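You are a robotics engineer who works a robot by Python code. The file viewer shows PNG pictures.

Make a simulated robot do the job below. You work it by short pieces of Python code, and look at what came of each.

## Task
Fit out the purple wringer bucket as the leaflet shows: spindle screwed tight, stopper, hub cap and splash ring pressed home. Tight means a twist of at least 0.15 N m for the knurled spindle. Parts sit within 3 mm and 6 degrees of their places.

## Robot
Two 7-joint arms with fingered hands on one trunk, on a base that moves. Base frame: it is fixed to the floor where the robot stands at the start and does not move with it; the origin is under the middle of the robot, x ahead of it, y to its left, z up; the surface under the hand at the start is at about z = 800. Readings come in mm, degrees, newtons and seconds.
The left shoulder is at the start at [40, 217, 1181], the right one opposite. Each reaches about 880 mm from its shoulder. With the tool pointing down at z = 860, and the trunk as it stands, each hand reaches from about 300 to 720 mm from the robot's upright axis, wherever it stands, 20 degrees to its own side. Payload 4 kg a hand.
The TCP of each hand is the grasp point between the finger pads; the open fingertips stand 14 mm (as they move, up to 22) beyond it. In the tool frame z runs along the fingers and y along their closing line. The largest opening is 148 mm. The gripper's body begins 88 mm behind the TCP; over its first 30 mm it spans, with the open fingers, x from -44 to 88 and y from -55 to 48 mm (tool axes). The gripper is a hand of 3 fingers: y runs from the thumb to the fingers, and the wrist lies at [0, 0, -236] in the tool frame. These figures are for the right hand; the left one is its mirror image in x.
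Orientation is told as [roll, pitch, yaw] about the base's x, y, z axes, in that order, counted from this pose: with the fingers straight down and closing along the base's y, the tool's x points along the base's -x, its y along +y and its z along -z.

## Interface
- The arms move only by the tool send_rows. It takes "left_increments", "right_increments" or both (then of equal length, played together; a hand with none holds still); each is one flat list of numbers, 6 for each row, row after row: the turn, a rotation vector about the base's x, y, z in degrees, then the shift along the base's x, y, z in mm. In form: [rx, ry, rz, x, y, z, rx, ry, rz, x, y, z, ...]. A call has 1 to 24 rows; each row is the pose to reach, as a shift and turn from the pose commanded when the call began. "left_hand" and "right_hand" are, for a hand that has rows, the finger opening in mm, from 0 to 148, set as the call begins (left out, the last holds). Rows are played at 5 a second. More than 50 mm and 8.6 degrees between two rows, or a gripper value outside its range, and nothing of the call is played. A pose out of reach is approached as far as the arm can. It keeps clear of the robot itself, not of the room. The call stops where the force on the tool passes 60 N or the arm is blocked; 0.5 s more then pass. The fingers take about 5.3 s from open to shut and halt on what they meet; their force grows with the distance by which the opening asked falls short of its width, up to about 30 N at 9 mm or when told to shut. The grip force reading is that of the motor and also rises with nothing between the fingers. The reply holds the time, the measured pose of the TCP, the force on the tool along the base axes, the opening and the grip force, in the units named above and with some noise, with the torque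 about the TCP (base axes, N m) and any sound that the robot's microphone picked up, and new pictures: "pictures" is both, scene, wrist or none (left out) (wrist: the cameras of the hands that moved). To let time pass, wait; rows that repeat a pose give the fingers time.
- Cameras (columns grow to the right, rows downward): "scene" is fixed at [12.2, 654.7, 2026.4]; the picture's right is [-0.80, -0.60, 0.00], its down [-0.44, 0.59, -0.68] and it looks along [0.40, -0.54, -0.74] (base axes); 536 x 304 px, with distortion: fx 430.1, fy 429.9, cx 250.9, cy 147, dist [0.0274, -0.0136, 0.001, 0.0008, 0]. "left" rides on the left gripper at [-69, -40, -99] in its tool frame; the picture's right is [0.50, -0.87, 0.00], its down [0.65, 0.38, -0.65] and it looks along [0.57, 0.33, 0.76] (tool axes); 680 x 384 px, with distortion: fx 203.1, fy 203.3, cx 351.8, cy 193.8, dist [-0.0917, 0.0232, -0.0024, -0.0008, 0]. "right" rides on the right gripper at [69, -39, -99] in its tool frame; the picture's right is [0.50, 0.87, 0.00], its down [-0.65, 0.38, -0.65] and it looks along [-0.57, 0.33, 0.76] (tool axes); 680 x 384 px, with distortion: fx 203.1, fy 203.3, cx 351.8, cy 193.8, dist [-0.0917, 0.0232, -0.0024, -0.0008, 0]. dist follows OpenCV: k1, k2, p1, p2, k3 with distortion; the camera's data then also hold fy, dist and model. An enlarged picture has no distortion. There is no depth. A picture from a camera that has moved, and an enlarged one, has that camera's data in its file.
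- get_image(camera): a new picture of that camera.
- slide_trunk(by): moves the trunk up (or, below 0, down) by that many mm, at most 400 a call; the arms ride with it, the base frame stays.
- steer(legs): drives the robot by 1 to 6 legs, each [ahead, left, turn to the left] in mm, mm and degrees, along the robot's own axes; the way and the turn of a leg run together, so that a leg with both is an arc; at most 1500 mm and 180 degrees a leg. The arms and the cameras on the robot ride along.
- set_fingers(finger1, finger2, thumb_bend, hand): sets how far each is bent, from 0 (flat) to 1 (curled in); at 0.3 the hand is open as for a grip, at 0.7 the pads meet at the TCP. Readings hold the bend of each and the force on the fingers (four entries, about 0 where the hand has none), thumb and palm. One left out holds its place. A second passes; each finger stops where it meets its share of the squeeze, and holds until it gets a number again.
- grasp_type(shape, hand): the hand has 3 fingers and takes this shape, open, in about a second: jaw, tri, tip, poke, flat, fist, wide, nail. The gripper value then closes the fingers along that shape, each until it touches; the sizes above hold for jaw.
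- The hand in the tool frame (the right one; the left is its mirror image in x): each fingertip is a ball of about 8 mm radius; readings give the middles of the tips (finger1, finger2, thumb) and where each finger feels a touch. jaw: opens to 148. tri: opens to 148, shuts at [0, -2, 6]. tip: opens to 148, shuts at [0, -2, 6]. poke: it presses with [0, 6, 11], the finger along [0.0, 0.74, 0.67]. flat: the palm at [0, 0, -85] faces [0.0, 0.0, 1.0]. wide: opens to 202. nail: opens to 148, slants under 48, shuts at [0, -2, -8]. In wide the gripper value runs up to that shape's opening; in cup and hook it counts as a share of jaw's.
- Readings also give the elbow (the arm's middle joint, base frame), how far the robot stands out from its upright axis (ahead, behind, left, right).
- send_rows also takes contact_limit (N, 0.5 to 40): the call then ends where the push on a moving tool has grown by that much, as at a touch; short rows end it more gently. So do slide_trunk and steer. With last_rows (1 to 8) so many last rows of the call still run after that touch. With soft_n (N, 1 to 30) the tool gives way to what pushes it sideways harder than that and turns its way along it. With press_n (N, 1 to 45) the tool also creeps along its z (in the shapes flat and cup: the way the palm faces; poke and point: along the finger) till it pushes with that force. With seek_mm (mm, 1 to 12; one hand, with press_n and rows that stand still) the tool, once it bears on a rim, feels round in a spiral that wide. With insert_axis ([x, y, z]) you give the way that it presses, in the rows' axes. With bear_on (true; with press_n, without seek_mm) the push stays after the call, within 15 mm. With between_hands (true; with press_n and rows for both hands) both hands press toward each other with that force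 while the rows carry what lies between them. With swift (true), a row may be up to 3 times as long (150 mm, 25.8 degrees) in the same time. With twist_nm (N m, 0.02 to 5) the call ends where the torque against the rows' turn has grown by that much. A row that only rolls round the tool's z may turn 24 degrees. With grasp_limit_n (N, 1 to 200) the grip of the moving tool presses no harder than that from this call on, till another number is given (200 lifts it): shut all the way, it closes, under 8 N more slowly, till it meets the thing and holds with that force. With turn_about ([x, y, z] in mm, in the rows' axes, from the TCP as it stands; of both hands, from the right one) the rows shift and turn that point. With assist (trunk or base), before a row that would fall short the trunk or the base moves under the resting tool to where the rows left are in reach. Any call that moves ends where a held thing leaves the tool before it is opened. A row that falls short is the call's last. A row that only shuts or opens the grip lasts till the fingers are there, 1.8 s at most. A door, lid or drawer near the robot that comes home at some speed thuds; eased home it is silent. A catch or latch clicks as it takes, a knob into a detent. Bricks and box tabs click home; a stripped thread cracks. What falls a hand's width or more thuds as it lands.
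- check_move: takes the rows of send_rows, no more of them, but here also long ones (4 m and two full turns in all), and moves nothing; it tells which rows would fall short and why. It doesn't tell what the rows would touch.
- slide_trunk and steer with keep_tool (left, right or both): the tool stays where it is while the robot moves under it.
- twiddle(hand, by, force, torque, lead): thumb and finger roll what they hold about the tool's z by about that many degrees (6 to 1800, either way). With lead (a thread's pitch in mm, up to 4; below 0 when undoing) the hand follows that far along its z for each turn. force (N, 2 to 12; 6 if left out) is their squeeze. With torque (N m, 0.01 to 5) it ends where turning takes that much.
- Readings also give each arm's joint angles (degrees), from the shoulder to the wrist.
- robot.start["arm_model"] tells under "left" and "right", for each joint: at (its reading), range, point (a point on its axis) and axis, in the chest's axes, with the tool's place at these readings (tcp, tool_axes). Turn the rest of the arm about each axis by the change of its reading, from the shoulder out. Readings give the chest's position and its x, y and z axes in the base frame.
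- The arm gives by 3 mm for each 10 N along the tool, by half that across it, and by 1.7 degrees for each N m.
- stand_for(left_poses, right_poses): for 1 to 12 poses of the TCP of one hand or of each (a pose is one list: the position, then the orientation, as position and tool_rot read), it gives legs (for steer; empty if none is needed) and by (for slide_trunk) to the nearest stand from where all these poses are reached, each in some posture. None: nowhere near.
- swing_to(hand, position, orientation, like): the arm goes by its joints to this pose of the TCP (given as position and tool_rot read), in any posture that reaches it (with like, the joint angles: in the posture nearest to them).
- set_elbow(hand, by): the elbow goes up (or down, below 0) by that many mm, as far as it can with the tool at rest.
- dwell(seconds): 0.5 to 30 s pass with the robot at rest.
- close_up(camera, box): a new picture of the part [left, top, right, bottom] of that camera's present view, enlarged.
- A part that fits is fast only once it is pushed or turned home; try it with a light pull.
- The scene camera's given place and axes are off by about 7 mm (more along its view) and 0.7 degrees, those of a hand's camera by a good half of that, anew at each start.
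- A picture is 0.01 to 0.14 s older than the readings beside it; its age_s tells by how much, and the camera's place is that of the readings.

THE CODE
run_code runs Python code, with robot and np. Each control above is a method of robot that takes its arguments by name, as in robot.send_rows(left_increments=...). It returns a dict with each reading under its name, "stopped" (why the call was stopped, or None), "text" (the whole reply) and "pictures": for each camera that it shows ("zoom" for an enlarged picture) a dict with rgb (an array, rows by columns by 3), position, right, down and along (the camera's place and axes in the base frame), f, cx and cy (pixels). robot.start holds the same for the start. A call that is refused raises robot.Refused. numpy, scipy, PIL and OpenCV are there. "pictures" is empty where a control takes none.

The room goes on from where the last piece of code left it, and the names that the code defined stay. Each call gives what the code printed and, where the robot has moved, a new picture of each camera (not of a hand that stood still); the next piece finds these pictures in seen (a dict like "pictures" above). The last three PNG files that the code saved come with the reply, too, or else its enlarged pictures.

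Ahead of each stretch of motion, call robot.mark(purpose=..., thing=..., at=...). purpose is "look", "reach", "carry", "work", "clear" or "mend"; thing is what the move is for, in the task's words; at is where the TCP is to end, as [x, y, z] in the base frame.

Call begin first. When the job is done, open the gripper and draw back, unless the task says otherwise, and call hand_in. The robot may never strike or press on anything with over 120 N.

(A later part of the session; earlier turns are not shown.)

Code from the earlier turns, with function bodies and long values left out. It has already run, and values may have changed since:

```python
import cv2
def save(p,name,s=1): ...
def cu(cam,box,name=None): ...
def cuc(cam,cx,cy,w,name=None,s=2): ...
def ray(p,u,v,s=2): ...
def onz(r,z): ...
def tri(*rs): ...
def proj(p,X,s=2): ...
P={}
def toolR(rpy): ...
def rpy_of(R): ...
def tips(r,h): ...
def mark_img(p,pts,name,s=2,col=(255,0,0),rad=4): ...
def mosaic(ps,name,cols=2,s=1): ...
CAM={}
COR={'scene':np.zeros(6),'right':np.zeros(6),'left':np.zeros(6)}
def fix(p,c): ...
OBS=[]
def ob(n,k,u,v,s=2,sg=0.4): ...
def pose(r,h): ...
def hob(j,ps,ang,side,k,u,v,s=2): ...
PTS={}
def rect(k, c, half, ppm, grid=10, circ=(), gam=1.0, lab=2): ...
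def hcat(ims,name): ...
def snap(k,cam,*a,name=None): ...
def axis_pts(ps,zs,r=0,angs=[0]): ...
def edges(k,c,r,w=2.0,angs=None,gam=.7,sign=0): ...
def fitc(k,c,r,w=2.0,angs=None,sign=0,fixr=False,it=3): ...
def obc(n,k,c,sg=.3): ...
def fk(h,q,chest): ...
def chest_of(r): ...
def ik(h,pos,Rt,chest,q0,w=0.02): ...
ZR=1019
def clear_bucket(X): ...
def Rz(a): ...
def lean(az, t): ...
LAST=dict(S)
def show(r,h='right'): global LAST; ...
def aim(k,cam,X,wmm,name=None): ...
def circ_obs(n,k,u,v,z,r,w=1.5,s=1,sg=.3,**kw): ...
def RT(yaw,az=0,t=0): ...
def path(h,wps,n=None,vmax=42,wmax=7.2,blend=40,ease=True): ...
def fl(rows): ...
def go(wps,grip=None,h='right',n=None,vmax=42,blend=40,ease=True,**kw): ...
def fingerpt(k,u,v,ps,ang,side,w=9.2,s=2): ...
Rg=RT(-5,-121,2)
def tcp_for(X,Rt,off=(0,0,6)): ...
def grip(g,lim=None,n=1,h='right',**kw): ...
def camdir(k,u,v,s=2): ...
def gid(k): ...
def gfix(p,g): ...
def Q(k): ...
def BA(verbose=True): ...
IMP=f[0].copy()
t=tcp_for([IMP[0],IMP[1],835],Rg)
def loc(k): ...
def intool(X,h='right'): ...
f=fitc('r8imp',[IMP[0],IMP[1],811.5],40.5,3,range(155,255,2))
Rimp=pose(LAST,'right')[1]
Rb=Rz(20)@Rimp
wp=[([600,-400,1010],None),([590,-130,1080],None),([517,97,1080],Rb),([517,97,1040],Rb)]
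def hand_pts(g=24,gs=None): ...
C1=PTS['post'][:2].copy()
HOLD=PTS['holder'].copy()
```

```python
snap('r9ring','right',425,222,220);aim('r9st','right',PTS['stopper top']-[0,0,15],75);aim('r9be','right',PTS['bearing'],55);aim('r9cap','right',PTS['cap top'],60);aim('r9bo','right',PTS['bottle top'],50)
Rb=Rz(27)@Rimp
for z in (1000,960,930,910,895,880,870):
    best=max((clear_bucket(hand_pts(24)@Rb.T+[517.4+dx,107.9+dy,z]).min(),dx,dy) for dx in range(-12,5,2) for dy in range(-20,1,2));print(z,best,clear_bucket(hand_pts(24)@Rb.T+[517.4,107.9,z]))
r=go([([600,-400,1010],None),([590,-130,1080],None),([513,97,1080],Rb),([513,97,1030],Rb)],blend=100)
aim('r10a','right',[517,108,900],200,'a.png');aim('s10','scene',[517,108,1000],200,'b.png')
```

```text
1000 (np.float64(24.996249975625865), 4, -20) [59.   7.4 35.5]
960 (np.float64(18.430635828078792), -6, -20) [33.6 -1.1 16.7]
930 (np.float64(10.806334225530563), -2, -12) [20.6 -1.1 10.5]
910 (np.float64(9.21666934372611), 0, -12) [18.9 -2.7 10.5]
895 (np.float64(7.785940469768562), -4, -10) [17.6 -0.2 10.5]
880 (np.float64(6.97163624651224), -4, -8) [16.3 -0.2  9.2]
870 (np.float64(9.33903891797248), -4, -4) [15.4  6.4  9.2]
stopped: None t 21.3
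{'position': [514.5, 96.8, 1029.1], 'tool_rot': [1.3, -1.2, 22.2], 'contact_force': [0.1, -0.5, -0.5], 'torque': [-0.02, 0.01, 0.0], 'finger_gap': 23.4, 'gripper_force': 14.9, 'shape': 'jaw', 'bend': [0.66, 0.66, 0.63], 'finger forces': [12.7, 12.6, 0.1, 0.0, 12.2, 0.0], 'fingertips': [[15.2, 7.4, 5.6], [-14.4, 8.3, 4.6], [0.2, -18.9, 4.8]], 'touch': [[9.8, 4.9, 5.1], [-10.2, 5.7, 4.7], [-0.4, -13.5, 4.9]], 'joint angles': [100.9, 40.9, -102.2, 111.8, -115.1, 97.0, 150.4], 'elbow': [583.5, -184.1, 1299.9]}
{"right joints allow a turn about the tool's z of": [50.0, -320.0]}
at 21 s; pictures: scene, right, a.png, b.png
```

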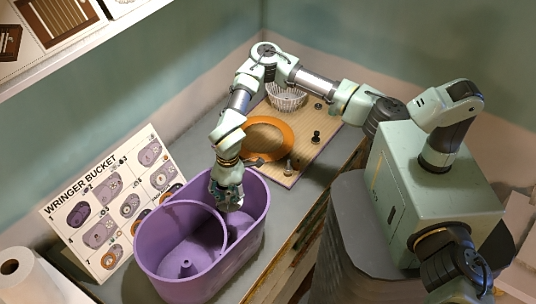

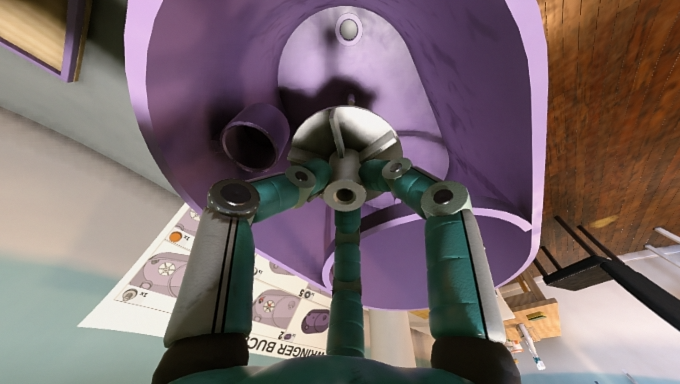

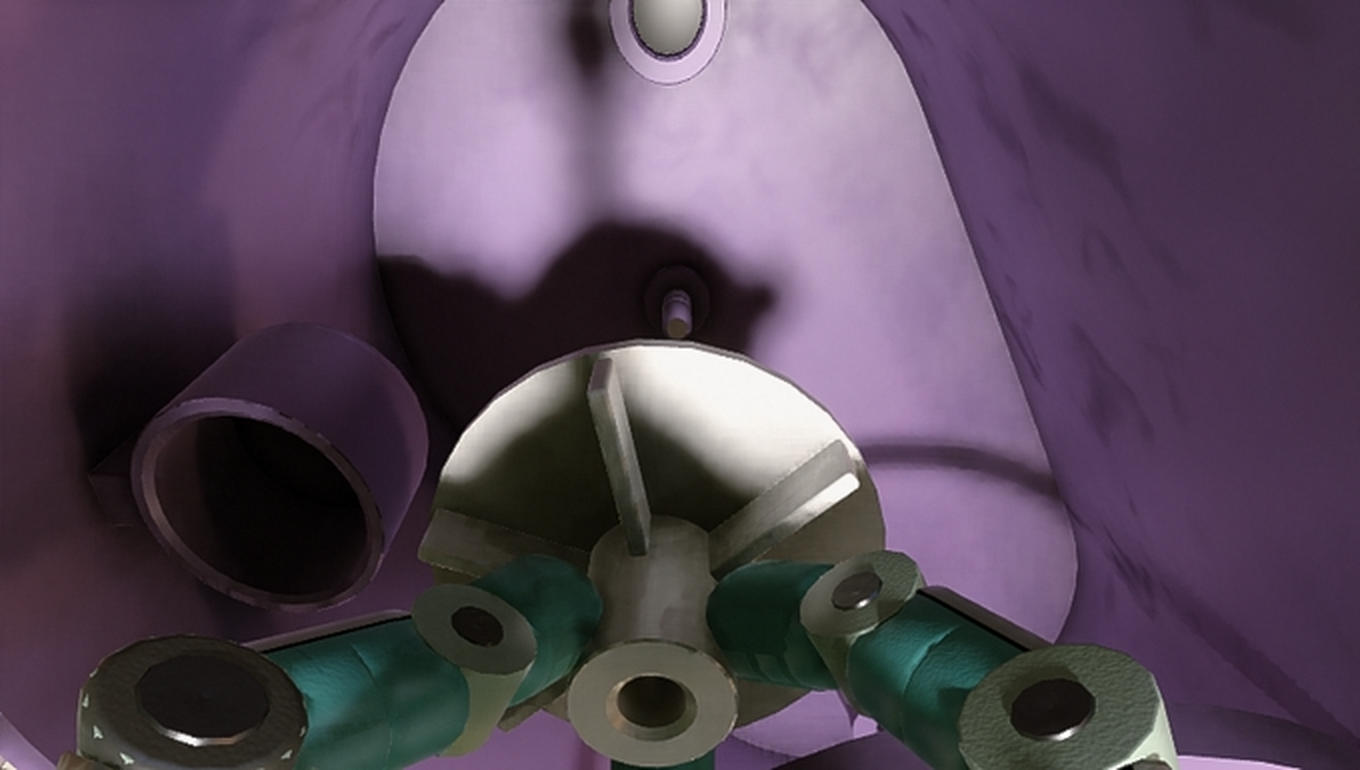

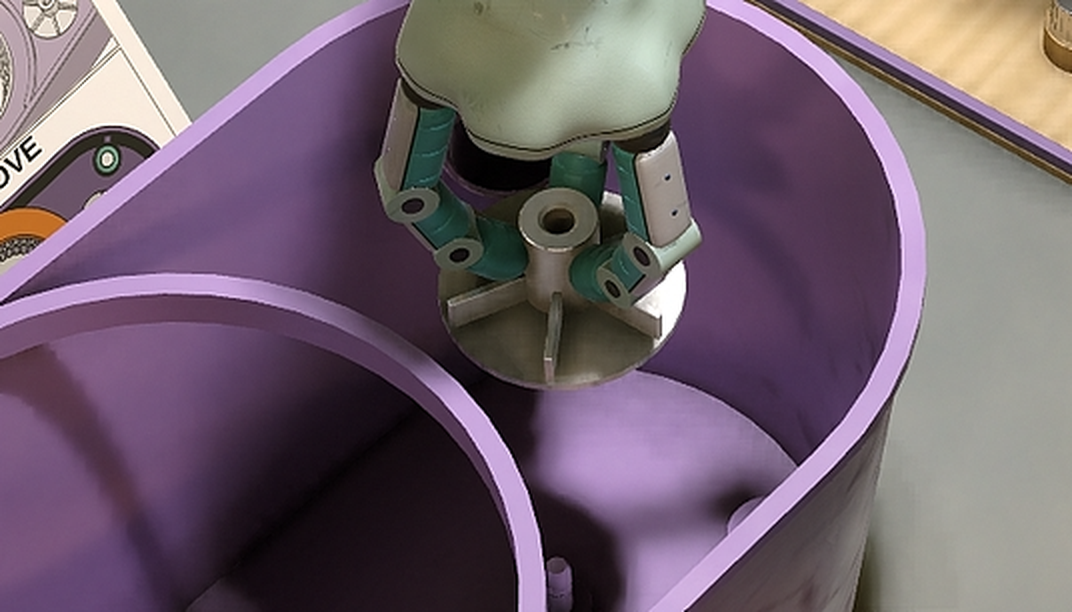

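```python
aim('r10pin','right',PTS['pin'],40);aim('r10dr','right',PTS['drain'],55);aim('r10ho','right',PTS['holder'],70);aim('r10a5','right',PTS['a5'],40);aim('r10a1','right',PTS['a1'],40)
aim('s10i','scene',[514,97,1015],100);aim('r10i','right',[514,97,1020],100);aim('s10pin','scene',PTS['pin'],40)
mosaic([P[k] for k in('r10pin','r10dr','r10a5','r10a1')],'a.png')
def refit(n,k,r,w=2,add=True,sg=.3,**kw):
    f=fitc(k,PTS[n],r,w,**kw);print(n,k,f,f[0]-PTS[n])
    if add: obc(n,k,f[0],sg)
    return f
refit('drain','r10dr',16.7);refit('holder','r10ho',24.2)
def two(k1,k2,c,r,w=2,a1=None,a2=None):
    c=np.array(c,float)
    for i in range(2):
        f1=fitc(k1,c,r,w,a1);f2=fitc(k2,c,r,w,a2)
        c,e=tri(ray(Q(k1),*proj(Q(k1),f1[0],1)[0],1),ray(Q(k2),*proj(Q(k2),f2[0],1)[0],1));w=min(w,1.2)
    print(c,e,f1[1:],f2[1:],'tool',intool(c));return c
p_,R_=pose(LAST,'right')
two('s10i','r10i',p_+R_@[-.3,-.6,-4.6],12.9);two('s10i','r10i',p_+R_@[1,-2.3,28.5],40.5,2,range(50,230,3),range(170,290,3))
mosaic([P[k] for k in('s10i','r10i','s10pin','r10ho')],'b.png');print(proj(Q('s10pin'),PTS['pin'],1))
```

```text
tile 700 400
drain r10dr (array([468.7,  42. , 820.7]), 16.46, 0.0, 90) [-0.5 -0.1  0. ]
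holder r10ho (array([579.1,  47. , 978. ]), 22.6, 0.28, 78) [-0.3 -0.8  0. ]
[ 514.5   95.9 1036. ] [0.8 0.8] (12.87, 0.06, 77) (12.91, 0.07, 87) tool [ 0.2 -0.7 -7. ]
[514.   95.4 997.4] [0.8 0.8] (39.9, 0.1, 40) (38.98, 0.12, 35) tool [ 1.6 -1.9 31.6]
tile 700 400
[[267.4 153.5]]
at 21 s; pictures: a.png, b.png
```

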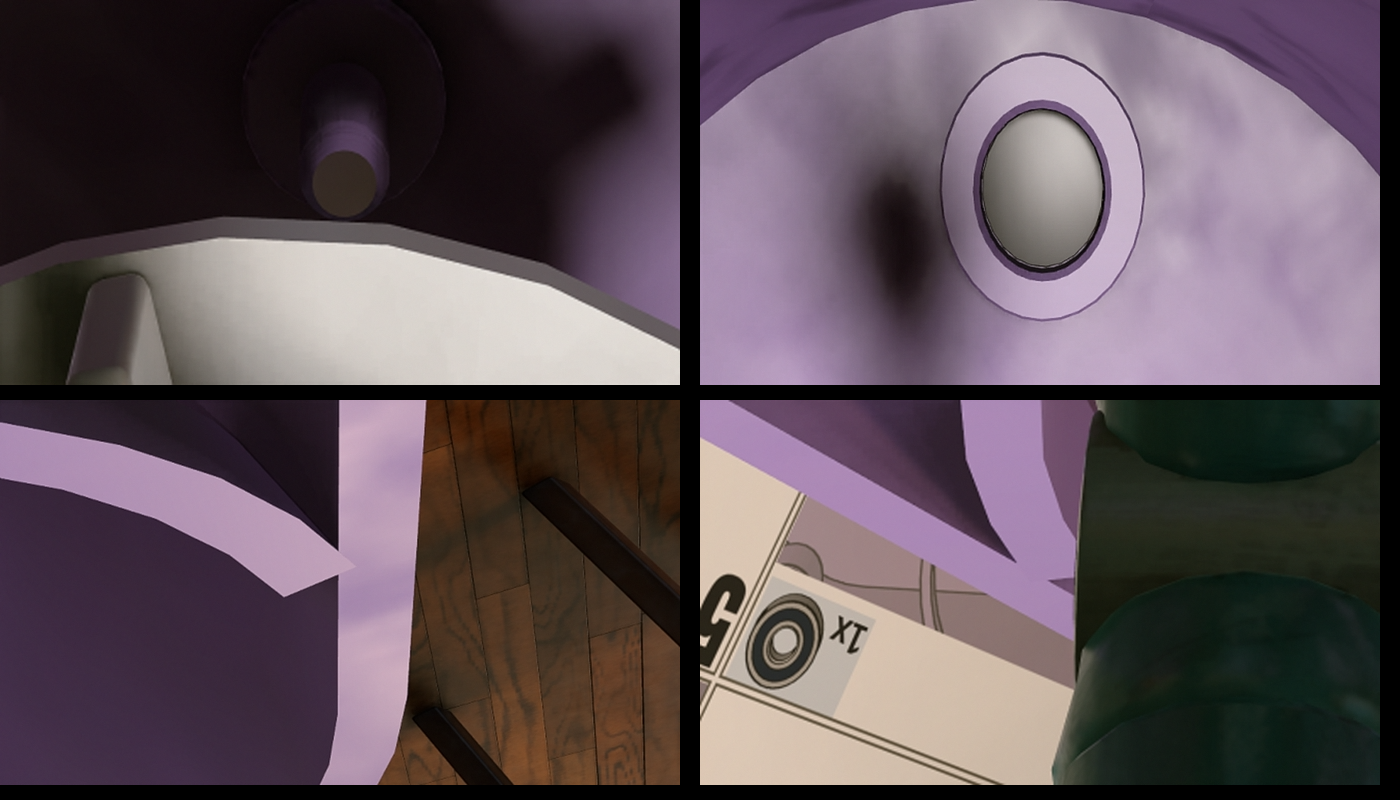

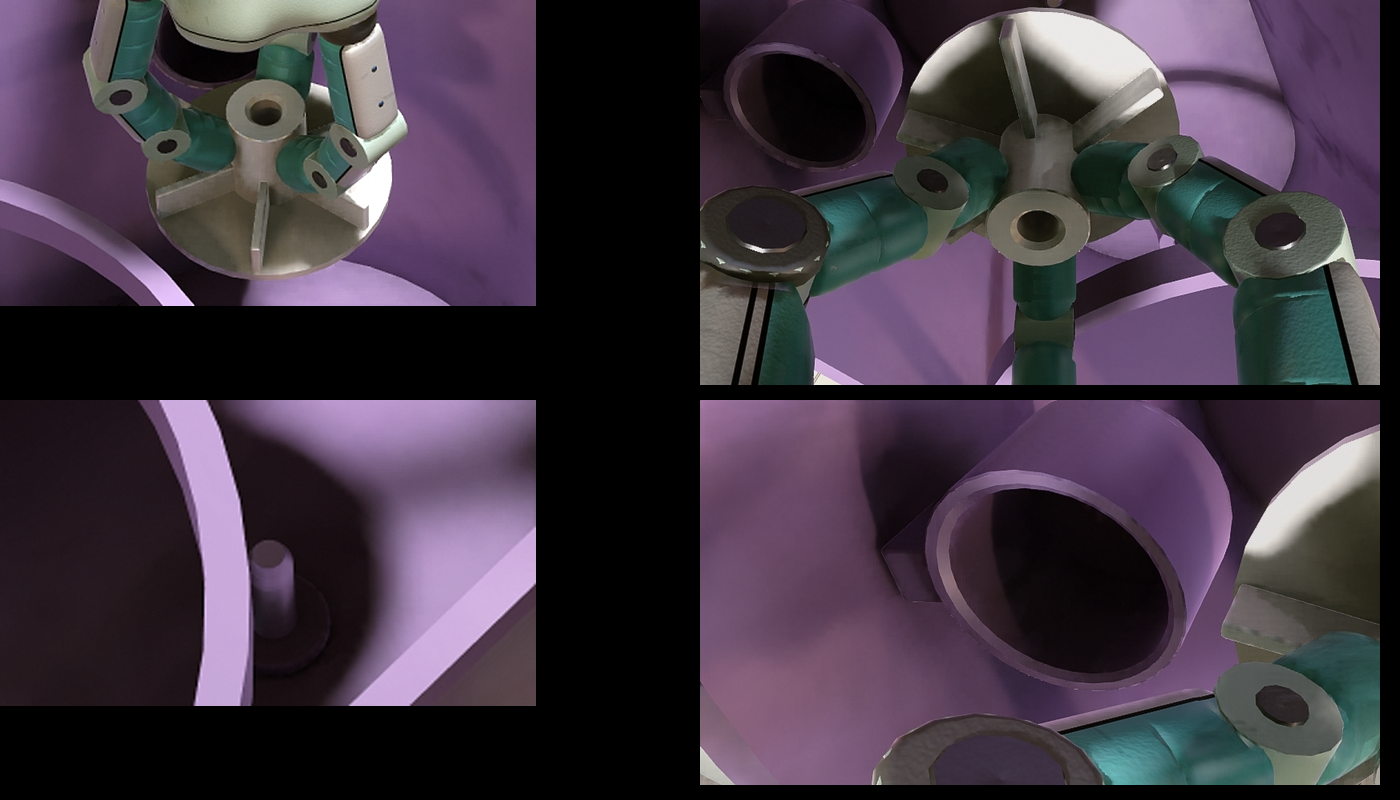

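```python
OBS.pop()  # uncertain holder edge
ob('pin','r10pin',344,184,1);ob('a4','r10a5',284,197,1);ob('a5','r10a5',339,173,1);ob('a6','r10a5',339,152,1);ob('a1','r10a1',349,181,1);ob('a3','r10a1',319,164,1)
BA(False);print({n:PTS[n] for n in('pin','drain','post','holder')})
offI=np.array([1.2,-2.1,31.5])
Rb=pose(LAST,'right')[1]
t=tcp_for(PTS['pin']+[0,0,6],Rb,offI);print(t)
r=go([([514.5,96,930],Rb),([513.5,98,886],Rb),(t+[-1,-2,0],Rb)],vmax=18,blend=8)
aim('s11i','scene',PTS['pin']+[0,0,25],110,'a.png');aim('r11dr','right',PTS['drain'],55,'b.png');aim('s11h','scene',[517,108,1010],200,'c.png')
```

```text
scene [0.15, -0.24, 0.19, -0.91, -9.6, -0.3] [0.09, 0.09, 0.09, 2.0, 2.43, 2.91]
right [-0.26, -0.11, 0.04, 4.07, -3.6, -0.57] [0.11, 0.11, 0.09, 0.31, 1.63, 1.91]
left [0.04, -0.28, -0.26, 0.68, 0.6, 1.18] [0.13, 0.12, 0.1, 0.33, 1.63, 1.92]
{'D': array([ 78.5, -18.8,   9. ]), 'M': array([ 66.9, -50.2,   9.5])} rms 0.43953762993343737
('left', 462.6, 278.5, 1212.0) [-0.13, -0.1, 0.04, 0.55, -0.08, -0.53]
('left', 550.4, -12.6, 1211.0) [0.14, -0.02, 0.04, -0.39, -0.73, -0.64]
('right', 321.9, -400.4, 1270.7) [-0.07, -0.02, 0.04, -0.92, -0.07, -0.08]
('right', 464.5, 31.4, 1126.1) [-0.0, 0.05, -0.04, 0.76, 0.26, 0.77]
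('right', 464.6, -552.8, 1036.5) [-0.0, 0.02, 0.06, -0.28, -1.13, -0.51]
('right', 465.5, -555.5, 938.8) [-0.03, -0.01, -0.01, -0.05, 0.87, 0.55]
('right', 554.1, -162.6, 1269.3) [0.03, 0.02, -0.01, 0.04, 1.18, 0.06]
{'pin': array([517.2, 107.8, 838.8]), 'drain': array([469.2,  42.1, 820.4]), 'post': array([535.7, 278.3, 883.7]), 'holder': array([579.2,  47.8, 977.8])}
[517.2 109.3 876.4]
stopped: None t 24.0
{'position': [516.1, 108.0, 877.3], 'tool_rot': [1.3, -1.2, 22.2], 'contact_force': [0.3, 0.3, -0.3], 'torque': [0.03, -0.05, -0.04], 'finger_gap': 23.4, 'gripper_force': 15.0, 'shape': 'jaw', 'bend': [0.66, 0.66, 0.63], 'finger forces': [12.8, 12.6, 0.0, 0.0, 12.3, 0.0], 'fingertips': [[15.2, 7.4, 5.6], [-14.4, 8.3, 4.6], [0.2, -18.9, 4.8]], 'touch': [[10.7, 4.4, 4.9], [-10.4, 5.6, 5.0], [-0.3, -14.2, 5.6]], 'joint angles': [83.3, 37.1, -106.3, 104.3, -126.2, 83.4, 156.1], 'elbow': [581.4, -158.4, 1210.7]}
{"right joints allow a turn about the tool's z of": [40.0, -340.0]}
at 24 s; pictures: scene, right, a.png, b.png, c.png
```

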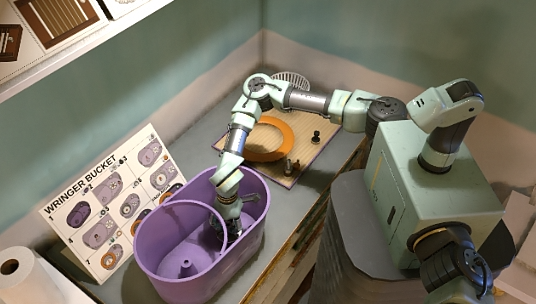

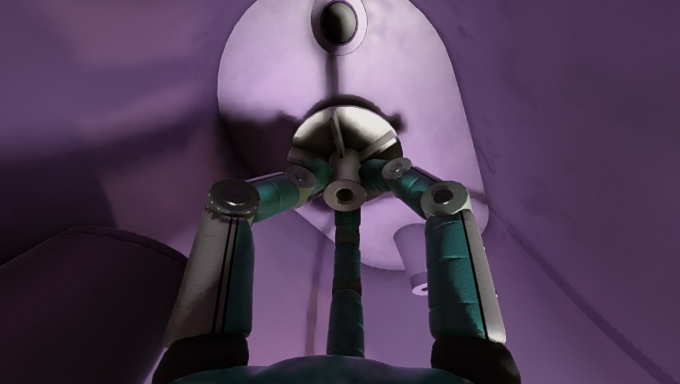

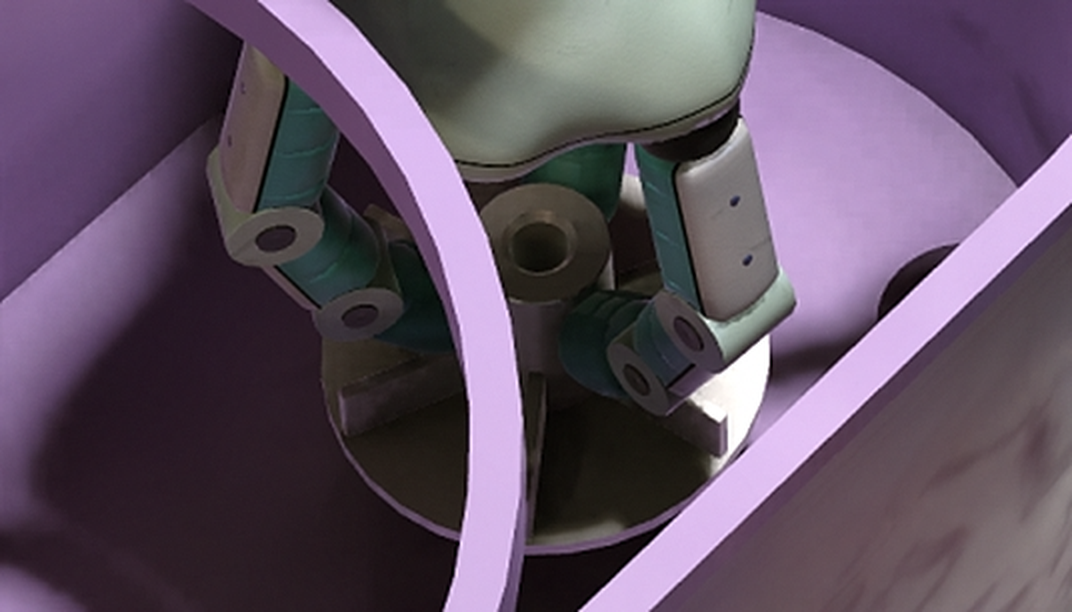

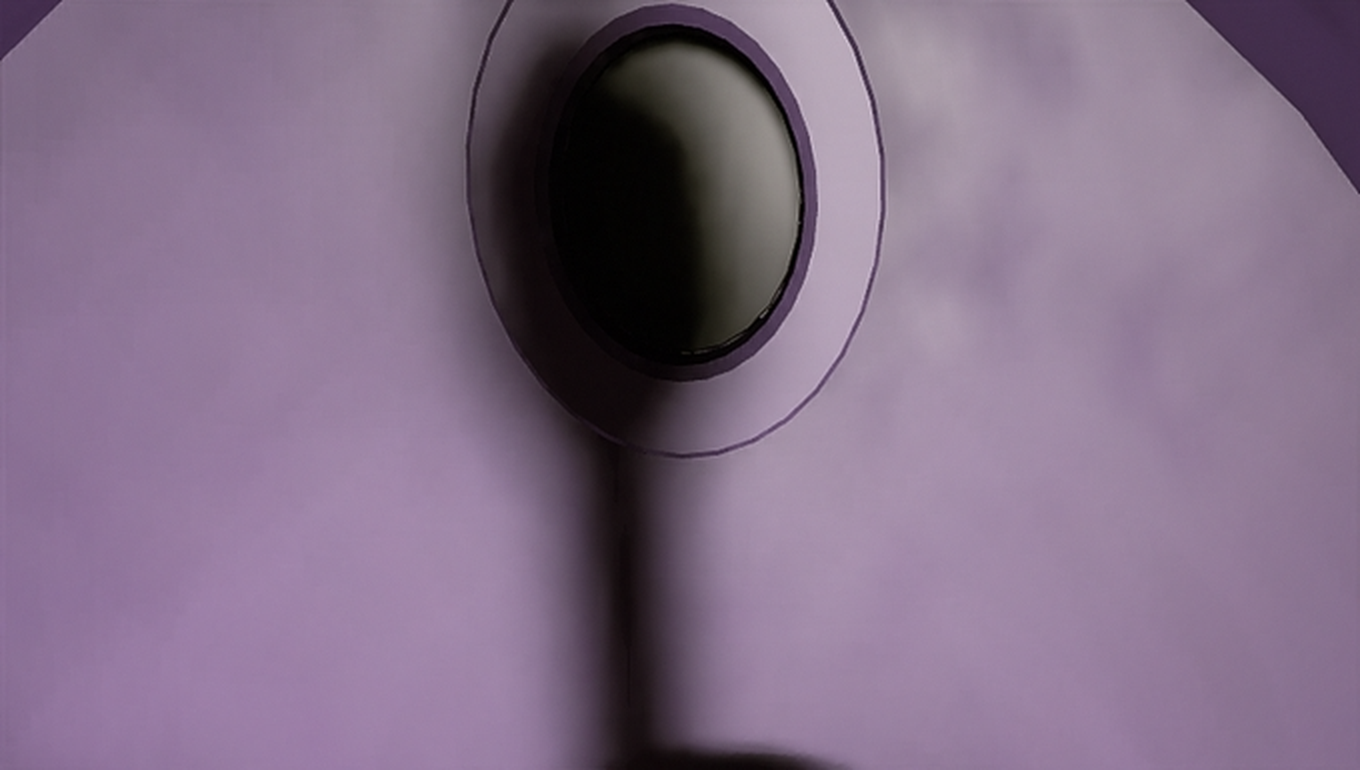

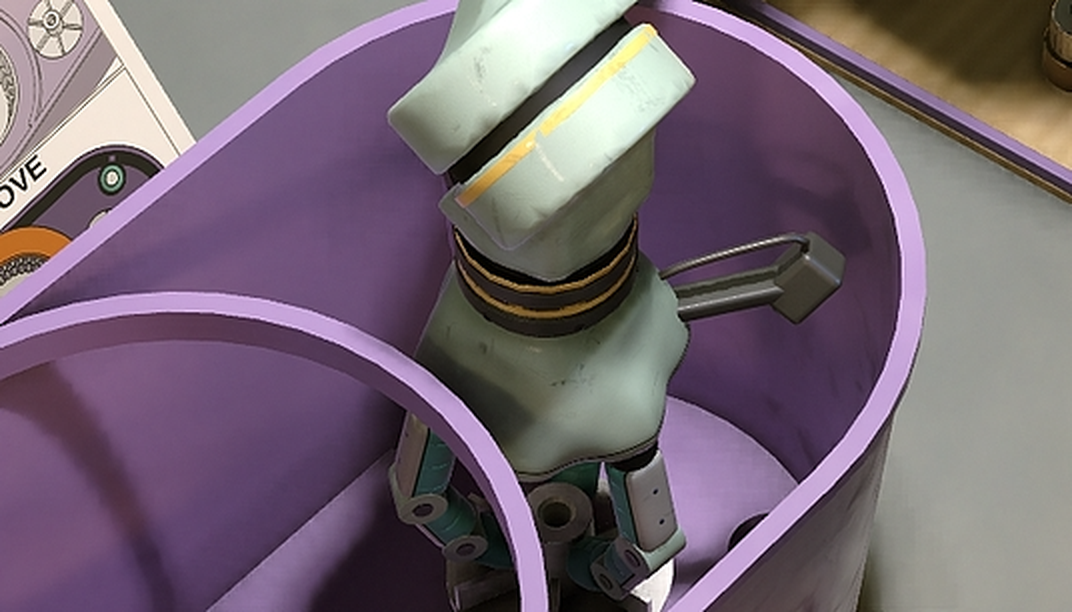

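```python
refit('drain','r11dr',16.5,2)
p_,R_=pose(LAST,'right');aim('r11i','right',p_+[0,0,-10],100)
a=two('s11i','r11i',p_+R_@[0.2,-.7,-7],12.9,1.5,list(range(150,360,3))+list(range(0,10,3)));b=two('s11i','r11i',p_+R_@[1.6,-1.9,31.6],39.6,2,list(range(60,120,2))+list(range(145,175,2))+list(range(210,240,2)),range(170,290,3))
print(p_+R_@offI-PTS['pin'])
```

```text
drain r11dr (array([468.4,  40.1, 820.4]), 16.52, 0.04, 65) [-0.8 -2.   0. ]
[516.1 107.  884.5] [0.2 0.2] (12.8, 0.06, 67) (13.56, 0.24, 43) tool [ 0.2 -0.8 -7.2]
[517.1 105.8 843.2] [0.8 0.8] (40.91, 0.08, 48) (39.76, 0.14, 31) tool [ 0.7 -3.2 34.1]
[-1.1 -1.3  6.9]
at 24 s; pictures: 184_zoom.png
```

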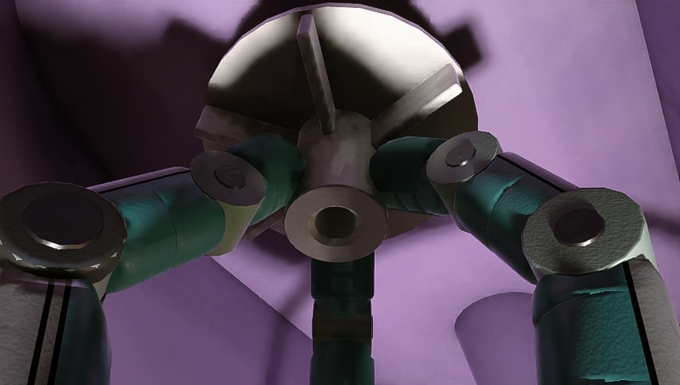

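```python
def steps(shifts,h='right',**kw):
    rows=[([0,0,0]+list(s)) if len(s)==3 else list(s) for s in shifts]
    return show(robot.send_rows(**{h+'_increments':fl(rows)},**kw),h)
r=steps([[.7,.4,-z] for z in (3,6,9,13,17,21,25,28,31,33,35,37,39)],contact_limit=4)
aim('s12i','scene',PTS['pin']+[0,0,-5],110,'a.png');aim('r12i','right',PTS['pin']+[0,0,-15],110,'b.png')
```

```text
stopped: stopped in row 13 (right hand): the force on the tool changed by as much as was asked; the commanded pose now lies on the row's line, as far along as the tool got t 27.2
{'position': [517.0, 107.9, 841.6], 'tool_rot': [1.2, -1.2, 22.2], 'contact_force': [1.3, -2.1, 2.6], 'torque': [-0.03, -0.02, 0.0], 'finger_gap': 23.4, 'gripper_force': 15.0, 'shape': 'jaw', 'bend': [0.66, 0.66, 0.63], 'finger forces': [12.2, 13.2, 0.0, 0.1, 14.1, 0.0], 'fingertips': [[15.2, 7.4, 5.6], [-14.4, 8.3, 4.6], [0.2, -18.9, 4.8]], 'touch': [[10.0, 4.9, 4.8], [-10.0, 6.4, 4.4], [-0.3, -14.5, 5.2]], 'joint angles': [79.1, 35.9, -106.6, 100.9, -128.3, 80.6, 156.3], 'elbow': [576.2, -154.4, 1185.0]}
{"right joints allow a turn about the tool's z of": [40.0, -340.0], 'stopped in row 13 (right hand)': "the force on the tool changed by as much as was asked; the commanded pose now lies on the row's line, as far along as the tool got"}
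at 27 s; pictures: scene, right, a.png, b.png
```

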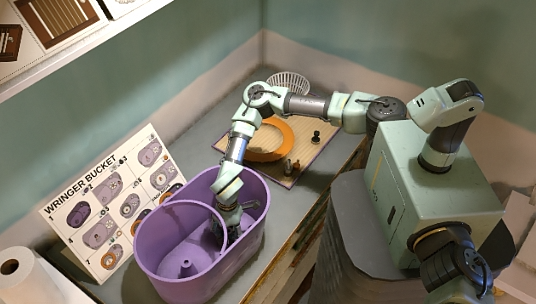

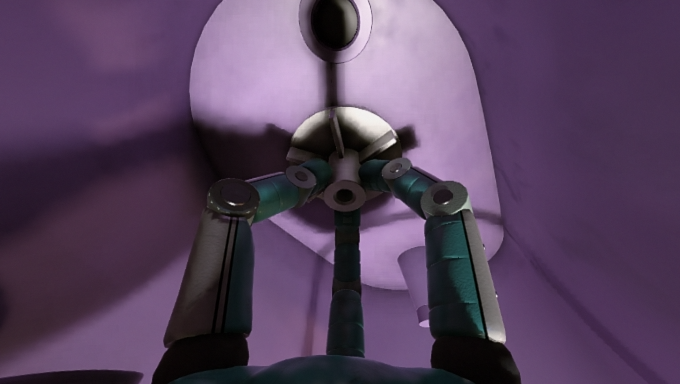

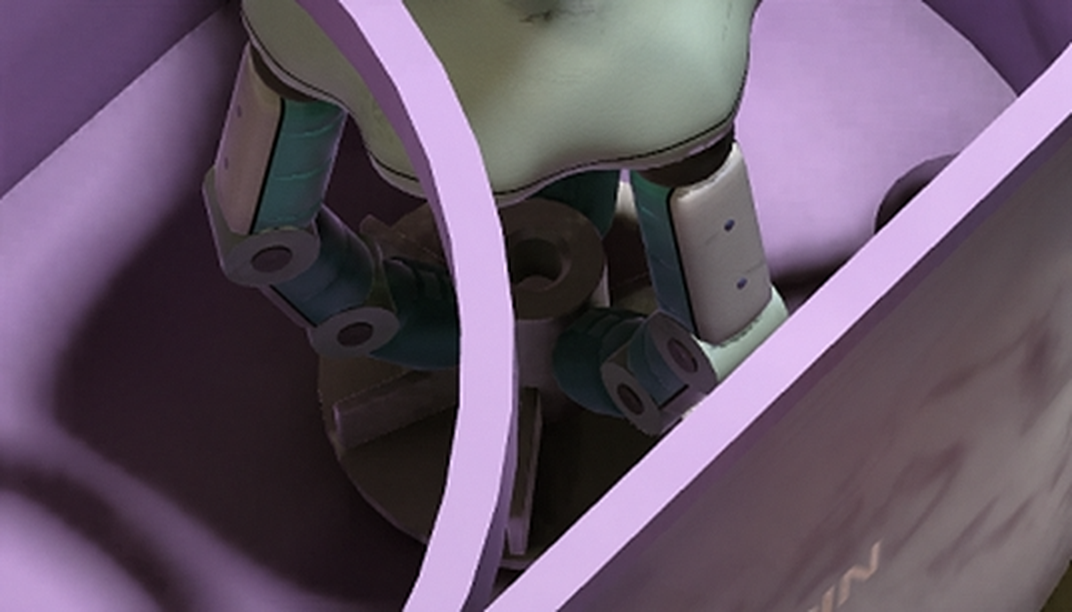

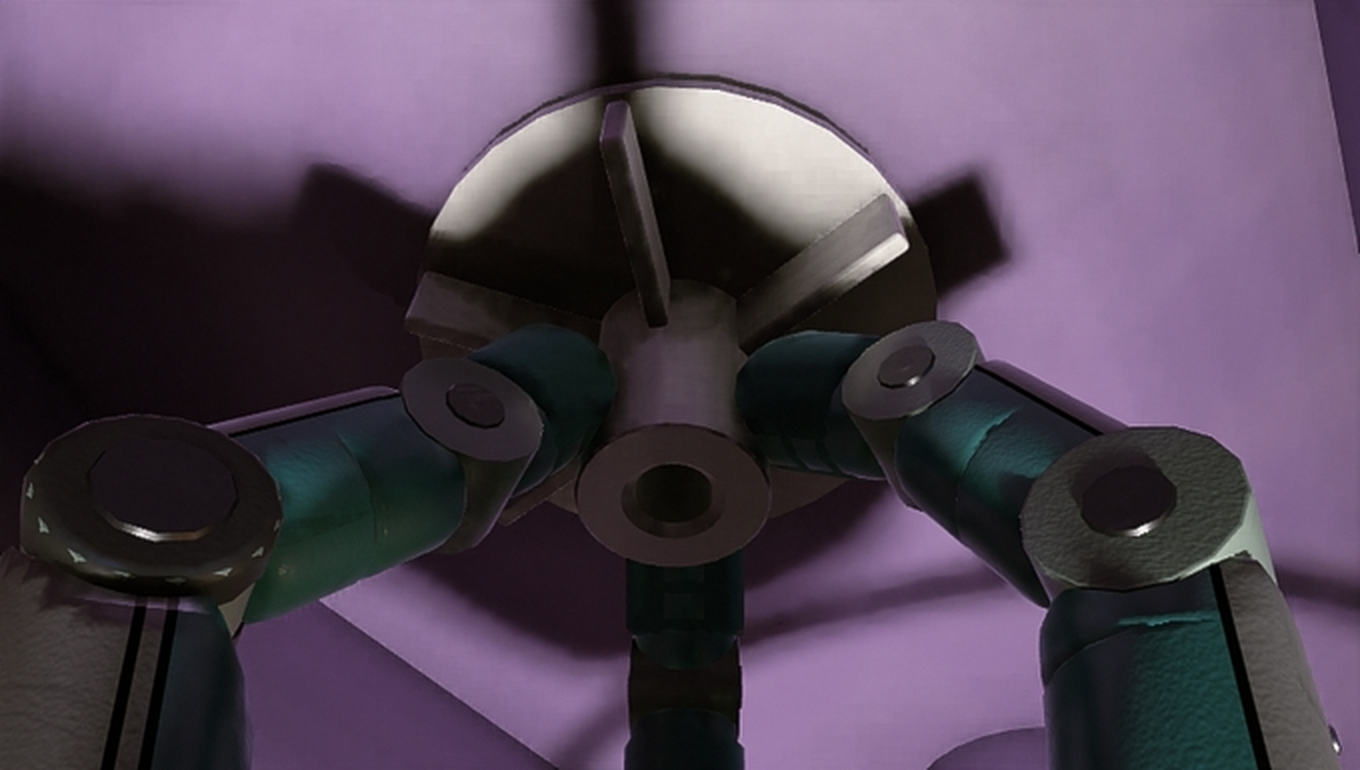

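```python
def side(k,c,z0,z1,hw=25,ppm=8,gam=.5):
    # view on the vertical plane through c that faces the camera, with a z grid
    p=Q(k);d=np.array(c[:2])-p['position'][:2];d/=np.linalg.norm(d);e=np.array([d[1],-d[0]])
    j,i=np.meshgrid(np.arange(int(2*hw*ppm)),np.arange(int((z1-z0)*ppm)))
    s=(j+.5)/ppm-hw
    X=np.stack([c[0]+s*e[0],c[1]+s*e[1],z1-(i+.5)/ppm],-1)
    uv=proj(p,X.reshape(-1,3),1).reshape(*i.shape,2).astype(np.float32)
    im=cv2.remap(p['rgb'],uv[...,0],uv[...,1],cv2.INTER_CUBIC);im=(255*(im/255.)**gam).astype(np.uint8);ov=im.copy()
    for z in range(int(np.ceil(z0/5)*5),int(z1),5): cv2.line(ov,(0,int((z1-z)*ppm)),(im.shape[1],int((z1-z)*ppm)),(0,255,255),1)
    for x in range(-int(hw//5)*5,int(hw),5): cv2.line(ov,(int((x+hw)*ppm),0),(int((x+hw)*ppm),im.shape[0]),(0,255,255) if x else (255,0,0),1)
    im=cv2.addWeighted(im,.75,ov,.25,0)
    for z in range(int(np.ceil(z0/10)*10),int(z1),10): cv2.putText(im,str(z),(0,int((z1-z)*ppm)+4),0,.4,(255,255,0),1)
    el=np.degrees(np.arctan2(p['position'][2]-(z0+z1)/2,np.linalg.norm(np.array(c[:2])-p['position'][:2])));print(k,'elev',round(el,1))
    return im
hcat([side('r6st',PTS['stopper top'],790,875),side('r9st',PTS['stopper top'],790,875),side('s_st',PTS['stopper top'],790,875)],'a.png')
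snap('r12f','right')
print(fitc('r10a',[520.6,99.6,808],100,3,range(300,350,2)))
hcat([rect('r12f',[510,90,808],120,2.5,10,circ=[(520.6,99.6,100)]),rect('l1',[510,90,808],120,2.5,10,circ=[(520.6,99.6,100)],gam=.6)],'b.png')
print(fitc('r12f',[520.6,99.6,808],101,3,list(range(176,208,1))+list(range(255,320,2))),fitc('l1',[520.6,99.6,808],101,3,list(range(176,260,2))))
```

```text
r6st elev 38.3
r9st elev 50.0
s_st elev 45.3
(array([519.1, 100.4, 808. ]), 100.49, 0.07, 22)
(array([519.7,  98. , 808. ]), 98.79, 0.06, 48) (array([519.1,  99.7, 808. ]), 99.28, 0.07, 41)
at 27 s; pictures: a.png, b.png
```

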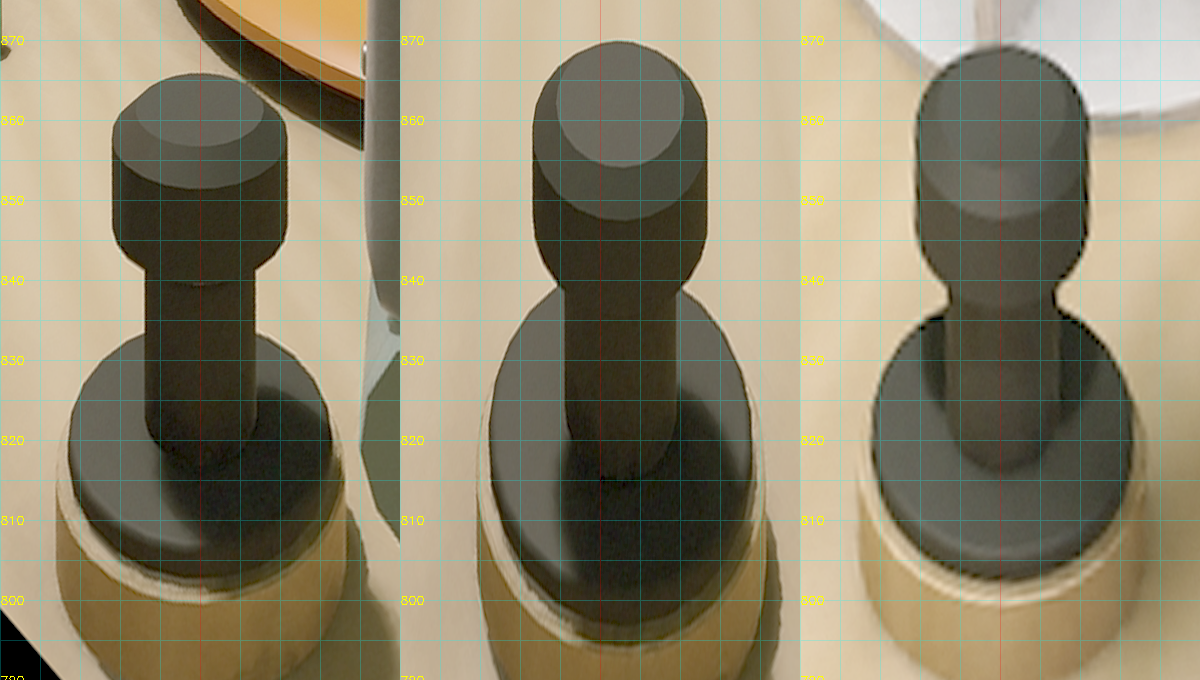

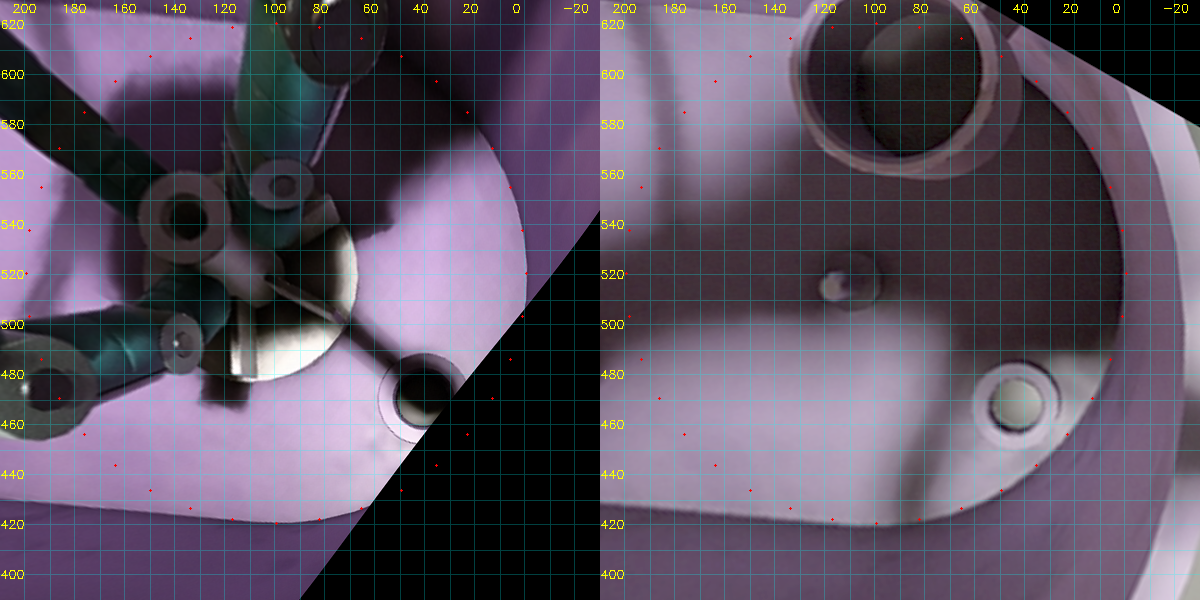

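```python
C2=np.array([520.2,99.8])
def clear_bucket(X):
    ax=(C1-C2)/np.linalg.norm(C1-C2);L=np.linalg.norm(C1-C2)
    t=np.clip((X[:,:2]-C2)@ax,0,L);rad=np.linalg.norm(X[:,:2]-(C2+t[:,None]*ax),axis=1)
    rin=100+(np.minimum(X[:,2],ZR)-808)*(117.3-100)/(ZR-808)
    dr=np.maximum(rin-rad,rad-rin-8);dz=X[:,2]-ZR
    def box(a,b): return np.hypot(np.maximum(a,0),np.maximum(b,0))+np.minimum(np.maximum(a,b),0)
    wall=box(dr,dz)
    r1=np.linalg.norm(X[:,:2]-C1,axis=1)
    arch=box(abs(r1-121.3)-4,abs(X[:,2]-(ZR-9))-9)
    hold=box(np.linalg.norm(X[:,:2]-HOLD[:2],axis=1)-24,abs(X[:,2]-955)-23)
    ri=np.linalg.norm(X[:,:2]-PTS['pin'][:2],axis=1)
    imp=np.minimum(box(ri-13,X[:,2]-849),box(ri-40,X[:,2]-826))
    return np.array([wall.min(),arch.min(),hold.min(),imp.min()])
DR=PTS['drain']
for t in (8,12,16,20):
  for yaw in (252,258,264):
    Rt=RT(yaw,48,t)
    print(t,yaw,[clear_bucket((hand_pts(g)-[0,0,5])@Rt.T+[DR[0],DR[1],854]) for g in (20,27)],
      'pinch',clear_bucket((hand_pts(gs=[4,30,30])-[-11*.866,-5.5,5])@Rt.T+[DR[0],DR[1],854]),'shut on top',clear_bucket((hand_pts(0)-[0,0,14])@Rt.T+[DR[0],DR[1],862]))
ch=chest_of(LAST)
q=np.array(LAST['right_joint angles'])
for p,Rt,j7 in [([470,44,860],RT(258,48,14),-90),([513,-430,858],RT(130,-80,14),-60),([513,-430,858],RT(90,-120,14),-20),([513,-430,858],RT(170,-40,14),-60)]:
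    q[6]=j7;print(p,*ik('right',np.array(p),Rt,ch,q))
```

```text
8 252 [array([-3.8, 36.8, 25.7, 28.2]), array([-3.8, 36.8, 25.7, 25.4])] pinch [-1.1 34.6 19.1 25.8] shut on top [ 0.7 22.5 25.3 45.9]
8 258 [array([-3.8, 39.3, 26.4, 27.6]), array([-3.8, 39.3, 26.4, 24.5])] pinch [ 0.2 35.3 20.9 24.9] shut on top [ 0.5 26.7 26.9 45.3]
8 264 [array([-3.7, 43.3, 27.2, 27.1]), array([-3.8, 43.3, 27.2, 24.1])] pinch [-3.1 37.5 21.7 24.4] shut on top [-0.7 32.7 28.  45.1]
12 252 [array([-3.8, 39.6, 21.6, 26.4]), array([-4. , 39.6, 21.6, 23.1])] pinch [ 2.2 36.9 15.5 23.9] shut on top [ 5.2 23.  21.7 43.4]
12 258 [array([-3.1, 40. , 22.2, 25.5]), array([-3.9, 40. , 22.2, 22.2])] pinch [ 3.4 36.2 16.8 22.9] shut on top [ 5.7 24.4 22.3 42.7]
12 264 [array([-3.5, 41.9, 22.4, 25. ]), array([-3.9, 41.9, 22.4, 21.6])] pinch [ 0.2 35.8 17.  22.4] shut on top [ 3.2 28.1 22.6 42.5]
16 252 [array([-0.2, 32.2, 17.7, 24.8]), array([-2.6, 32.2, 17.7, 21.3])] pinch [ 5.4 24.4 12.2 21.5] shut on top [ 9.1 26.7 17.  40.9]
16 258 [array([ 0.4, 32. , 18.1, 23.9]), array([-1.6, 32. , 18.1, 20.3])] pinch [ 6.6 23.7 12.7 20.6] shut on top [ 9.5 26.7 17.4 40.3]
16 264 [array([-2.2, 32.1, 17.5, 23.4]), array([-3.8, 32.1, 17.5, 19.7])] pinch [ 3.6 23.4 13.2 20.2] shut on top [ 7.2 27.1 16.9 40. ]
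20 252 [array([ 1.9, 19.7, 14.4, 21.3]), array([-0.8, 19.7, 14.4, 19.3])] pinch [ 7.  12.1  9.  17.6] shut on top [13.1 26.9 13.2 38.7]
20 258 [array([ 3.9, 19.6, 14.1, 20.4]), array([ 1.4, 19.6, 14.1, 18.5])] pinch [ 9.5 11.5  9.7 16.6] shut on top [13.3 26.8 12.7 37.9]
20 264 [array([ 1.5, 19.7, 13.7, 19.9]), array([-0.4, 19.7, 13.7, 18. ])] pinch [ 7.1 11.1  9.6 16.1] shut on top [11.2 27.  12.4 37.7]
[470, 44, 860] [  80.    37.9 -106.9  104.3 -118.1   91.1  -86.6] 0.001379239725444516 [ 578.7 -163.9 1191.2]
[513, -430, 858] [  89.1  122.8 -122.9  106.6 -101.    63.6  -37.7] 0.012993046524321603 [ 305.2 -571.9 1239.5]
[513, -430, 858] [  91.6  129.1 -124.3  113.8 -111.9   56.8   11. ] 0.016054464314679506 [ 265.9 -578.5 1229.9]
[513, -430, 858] [  81.6  114.8 -119.8  103.5  -98.8   68.4  -75.9] 0.013708300468728986 [ 354.4 -556.8 1257.2]
at 27 s; pictures: none, as the robot has not moved
```

```python
robot.mark(purpose='clear',thing='impeller',at=[514,96,1060])
Rb=pose(LAST,'right')[1]
def leave(wps,grip,h='right',**kw):
    rows=np.vstack([np.zeros((1,6)),path(h,wps,**kw)])
    return show(robot.send_rows(**{h+'_increments':fl(rows),h+'_hand':grip}),h)
r=leave([([516,106,868],Rb),([513.5,98,886],Rb),([514.5,95,930],Rb),([514,92,1060],Rb)],34,vmax=25,blend=8)
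aim('r13i','right',PTS['pin'],110,'a.png');aim('s13i','scene',PTS['pin'],110,'b.png')
two('s13i','r13i',[517.2,107.8,848],12.9,2,list(range(150,360,3)))
offS=np.array([-10.4*.866,-5.2,5.0])
Rs=RT(150,-60,16);ST=PTS['stopper top'].copy();ST[2]=853
th=tcp_for(ST+[0,0,45],Rs,offS)
wp=[([570,-130,1075],None),([560,-380,1000],None),(th+[0,0,20],Rs),(th,Rs)]
rows=path('right',wp,blend=100);print(len(rows),robot.check_move(right_increments=fl(rows))['text'])
```

```text
stopped: None t 30.7
{'position': [513.6, 92.3, 1059.9], 'tool_rot': [1.2, -1.2, 22.3], 'contact_force': [1.3, 0.2, 0.7], 'torque': [-0.01, -0.03, 0.02], 'finger_gap': 35.5, 'gripper_force': 0.0, 'shape': 'jaw', 'bend': [0.61, 0.61, 0.6], 'finger forces': [0.1, 0.1, 0.0, 0.0, 0.1, 0.1], 'fingertips': [[22.4, 11.5, 5.4], [-20.9, 12.0, 4.9], [-0.1, -24.8, 6.1]], 'joint angles': [103.8, 41.6, -100.2, 112.1, -113.4, 101.0, 148.1], 'elbow': [583.0, -186.7, 1314.9]}
{"right joints allow a turn about the tool's z of": [60.0, -320.0]}
[516.3 107.8 850. ] [0.7 0.7] (13.12, 0.08, 58) (12.88, 0.08, 85) tool [ -4.    8.9 210.3]
21 every row is in reach
right fingertips at the last pose, as now bent (base frame): [[530.0, -459.0, 889.0], [494.0, -438.0, 899.0], [531.0, -417.0, 898.0]]
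at 31 s; pictures: scene, right, a.png, b.png
```

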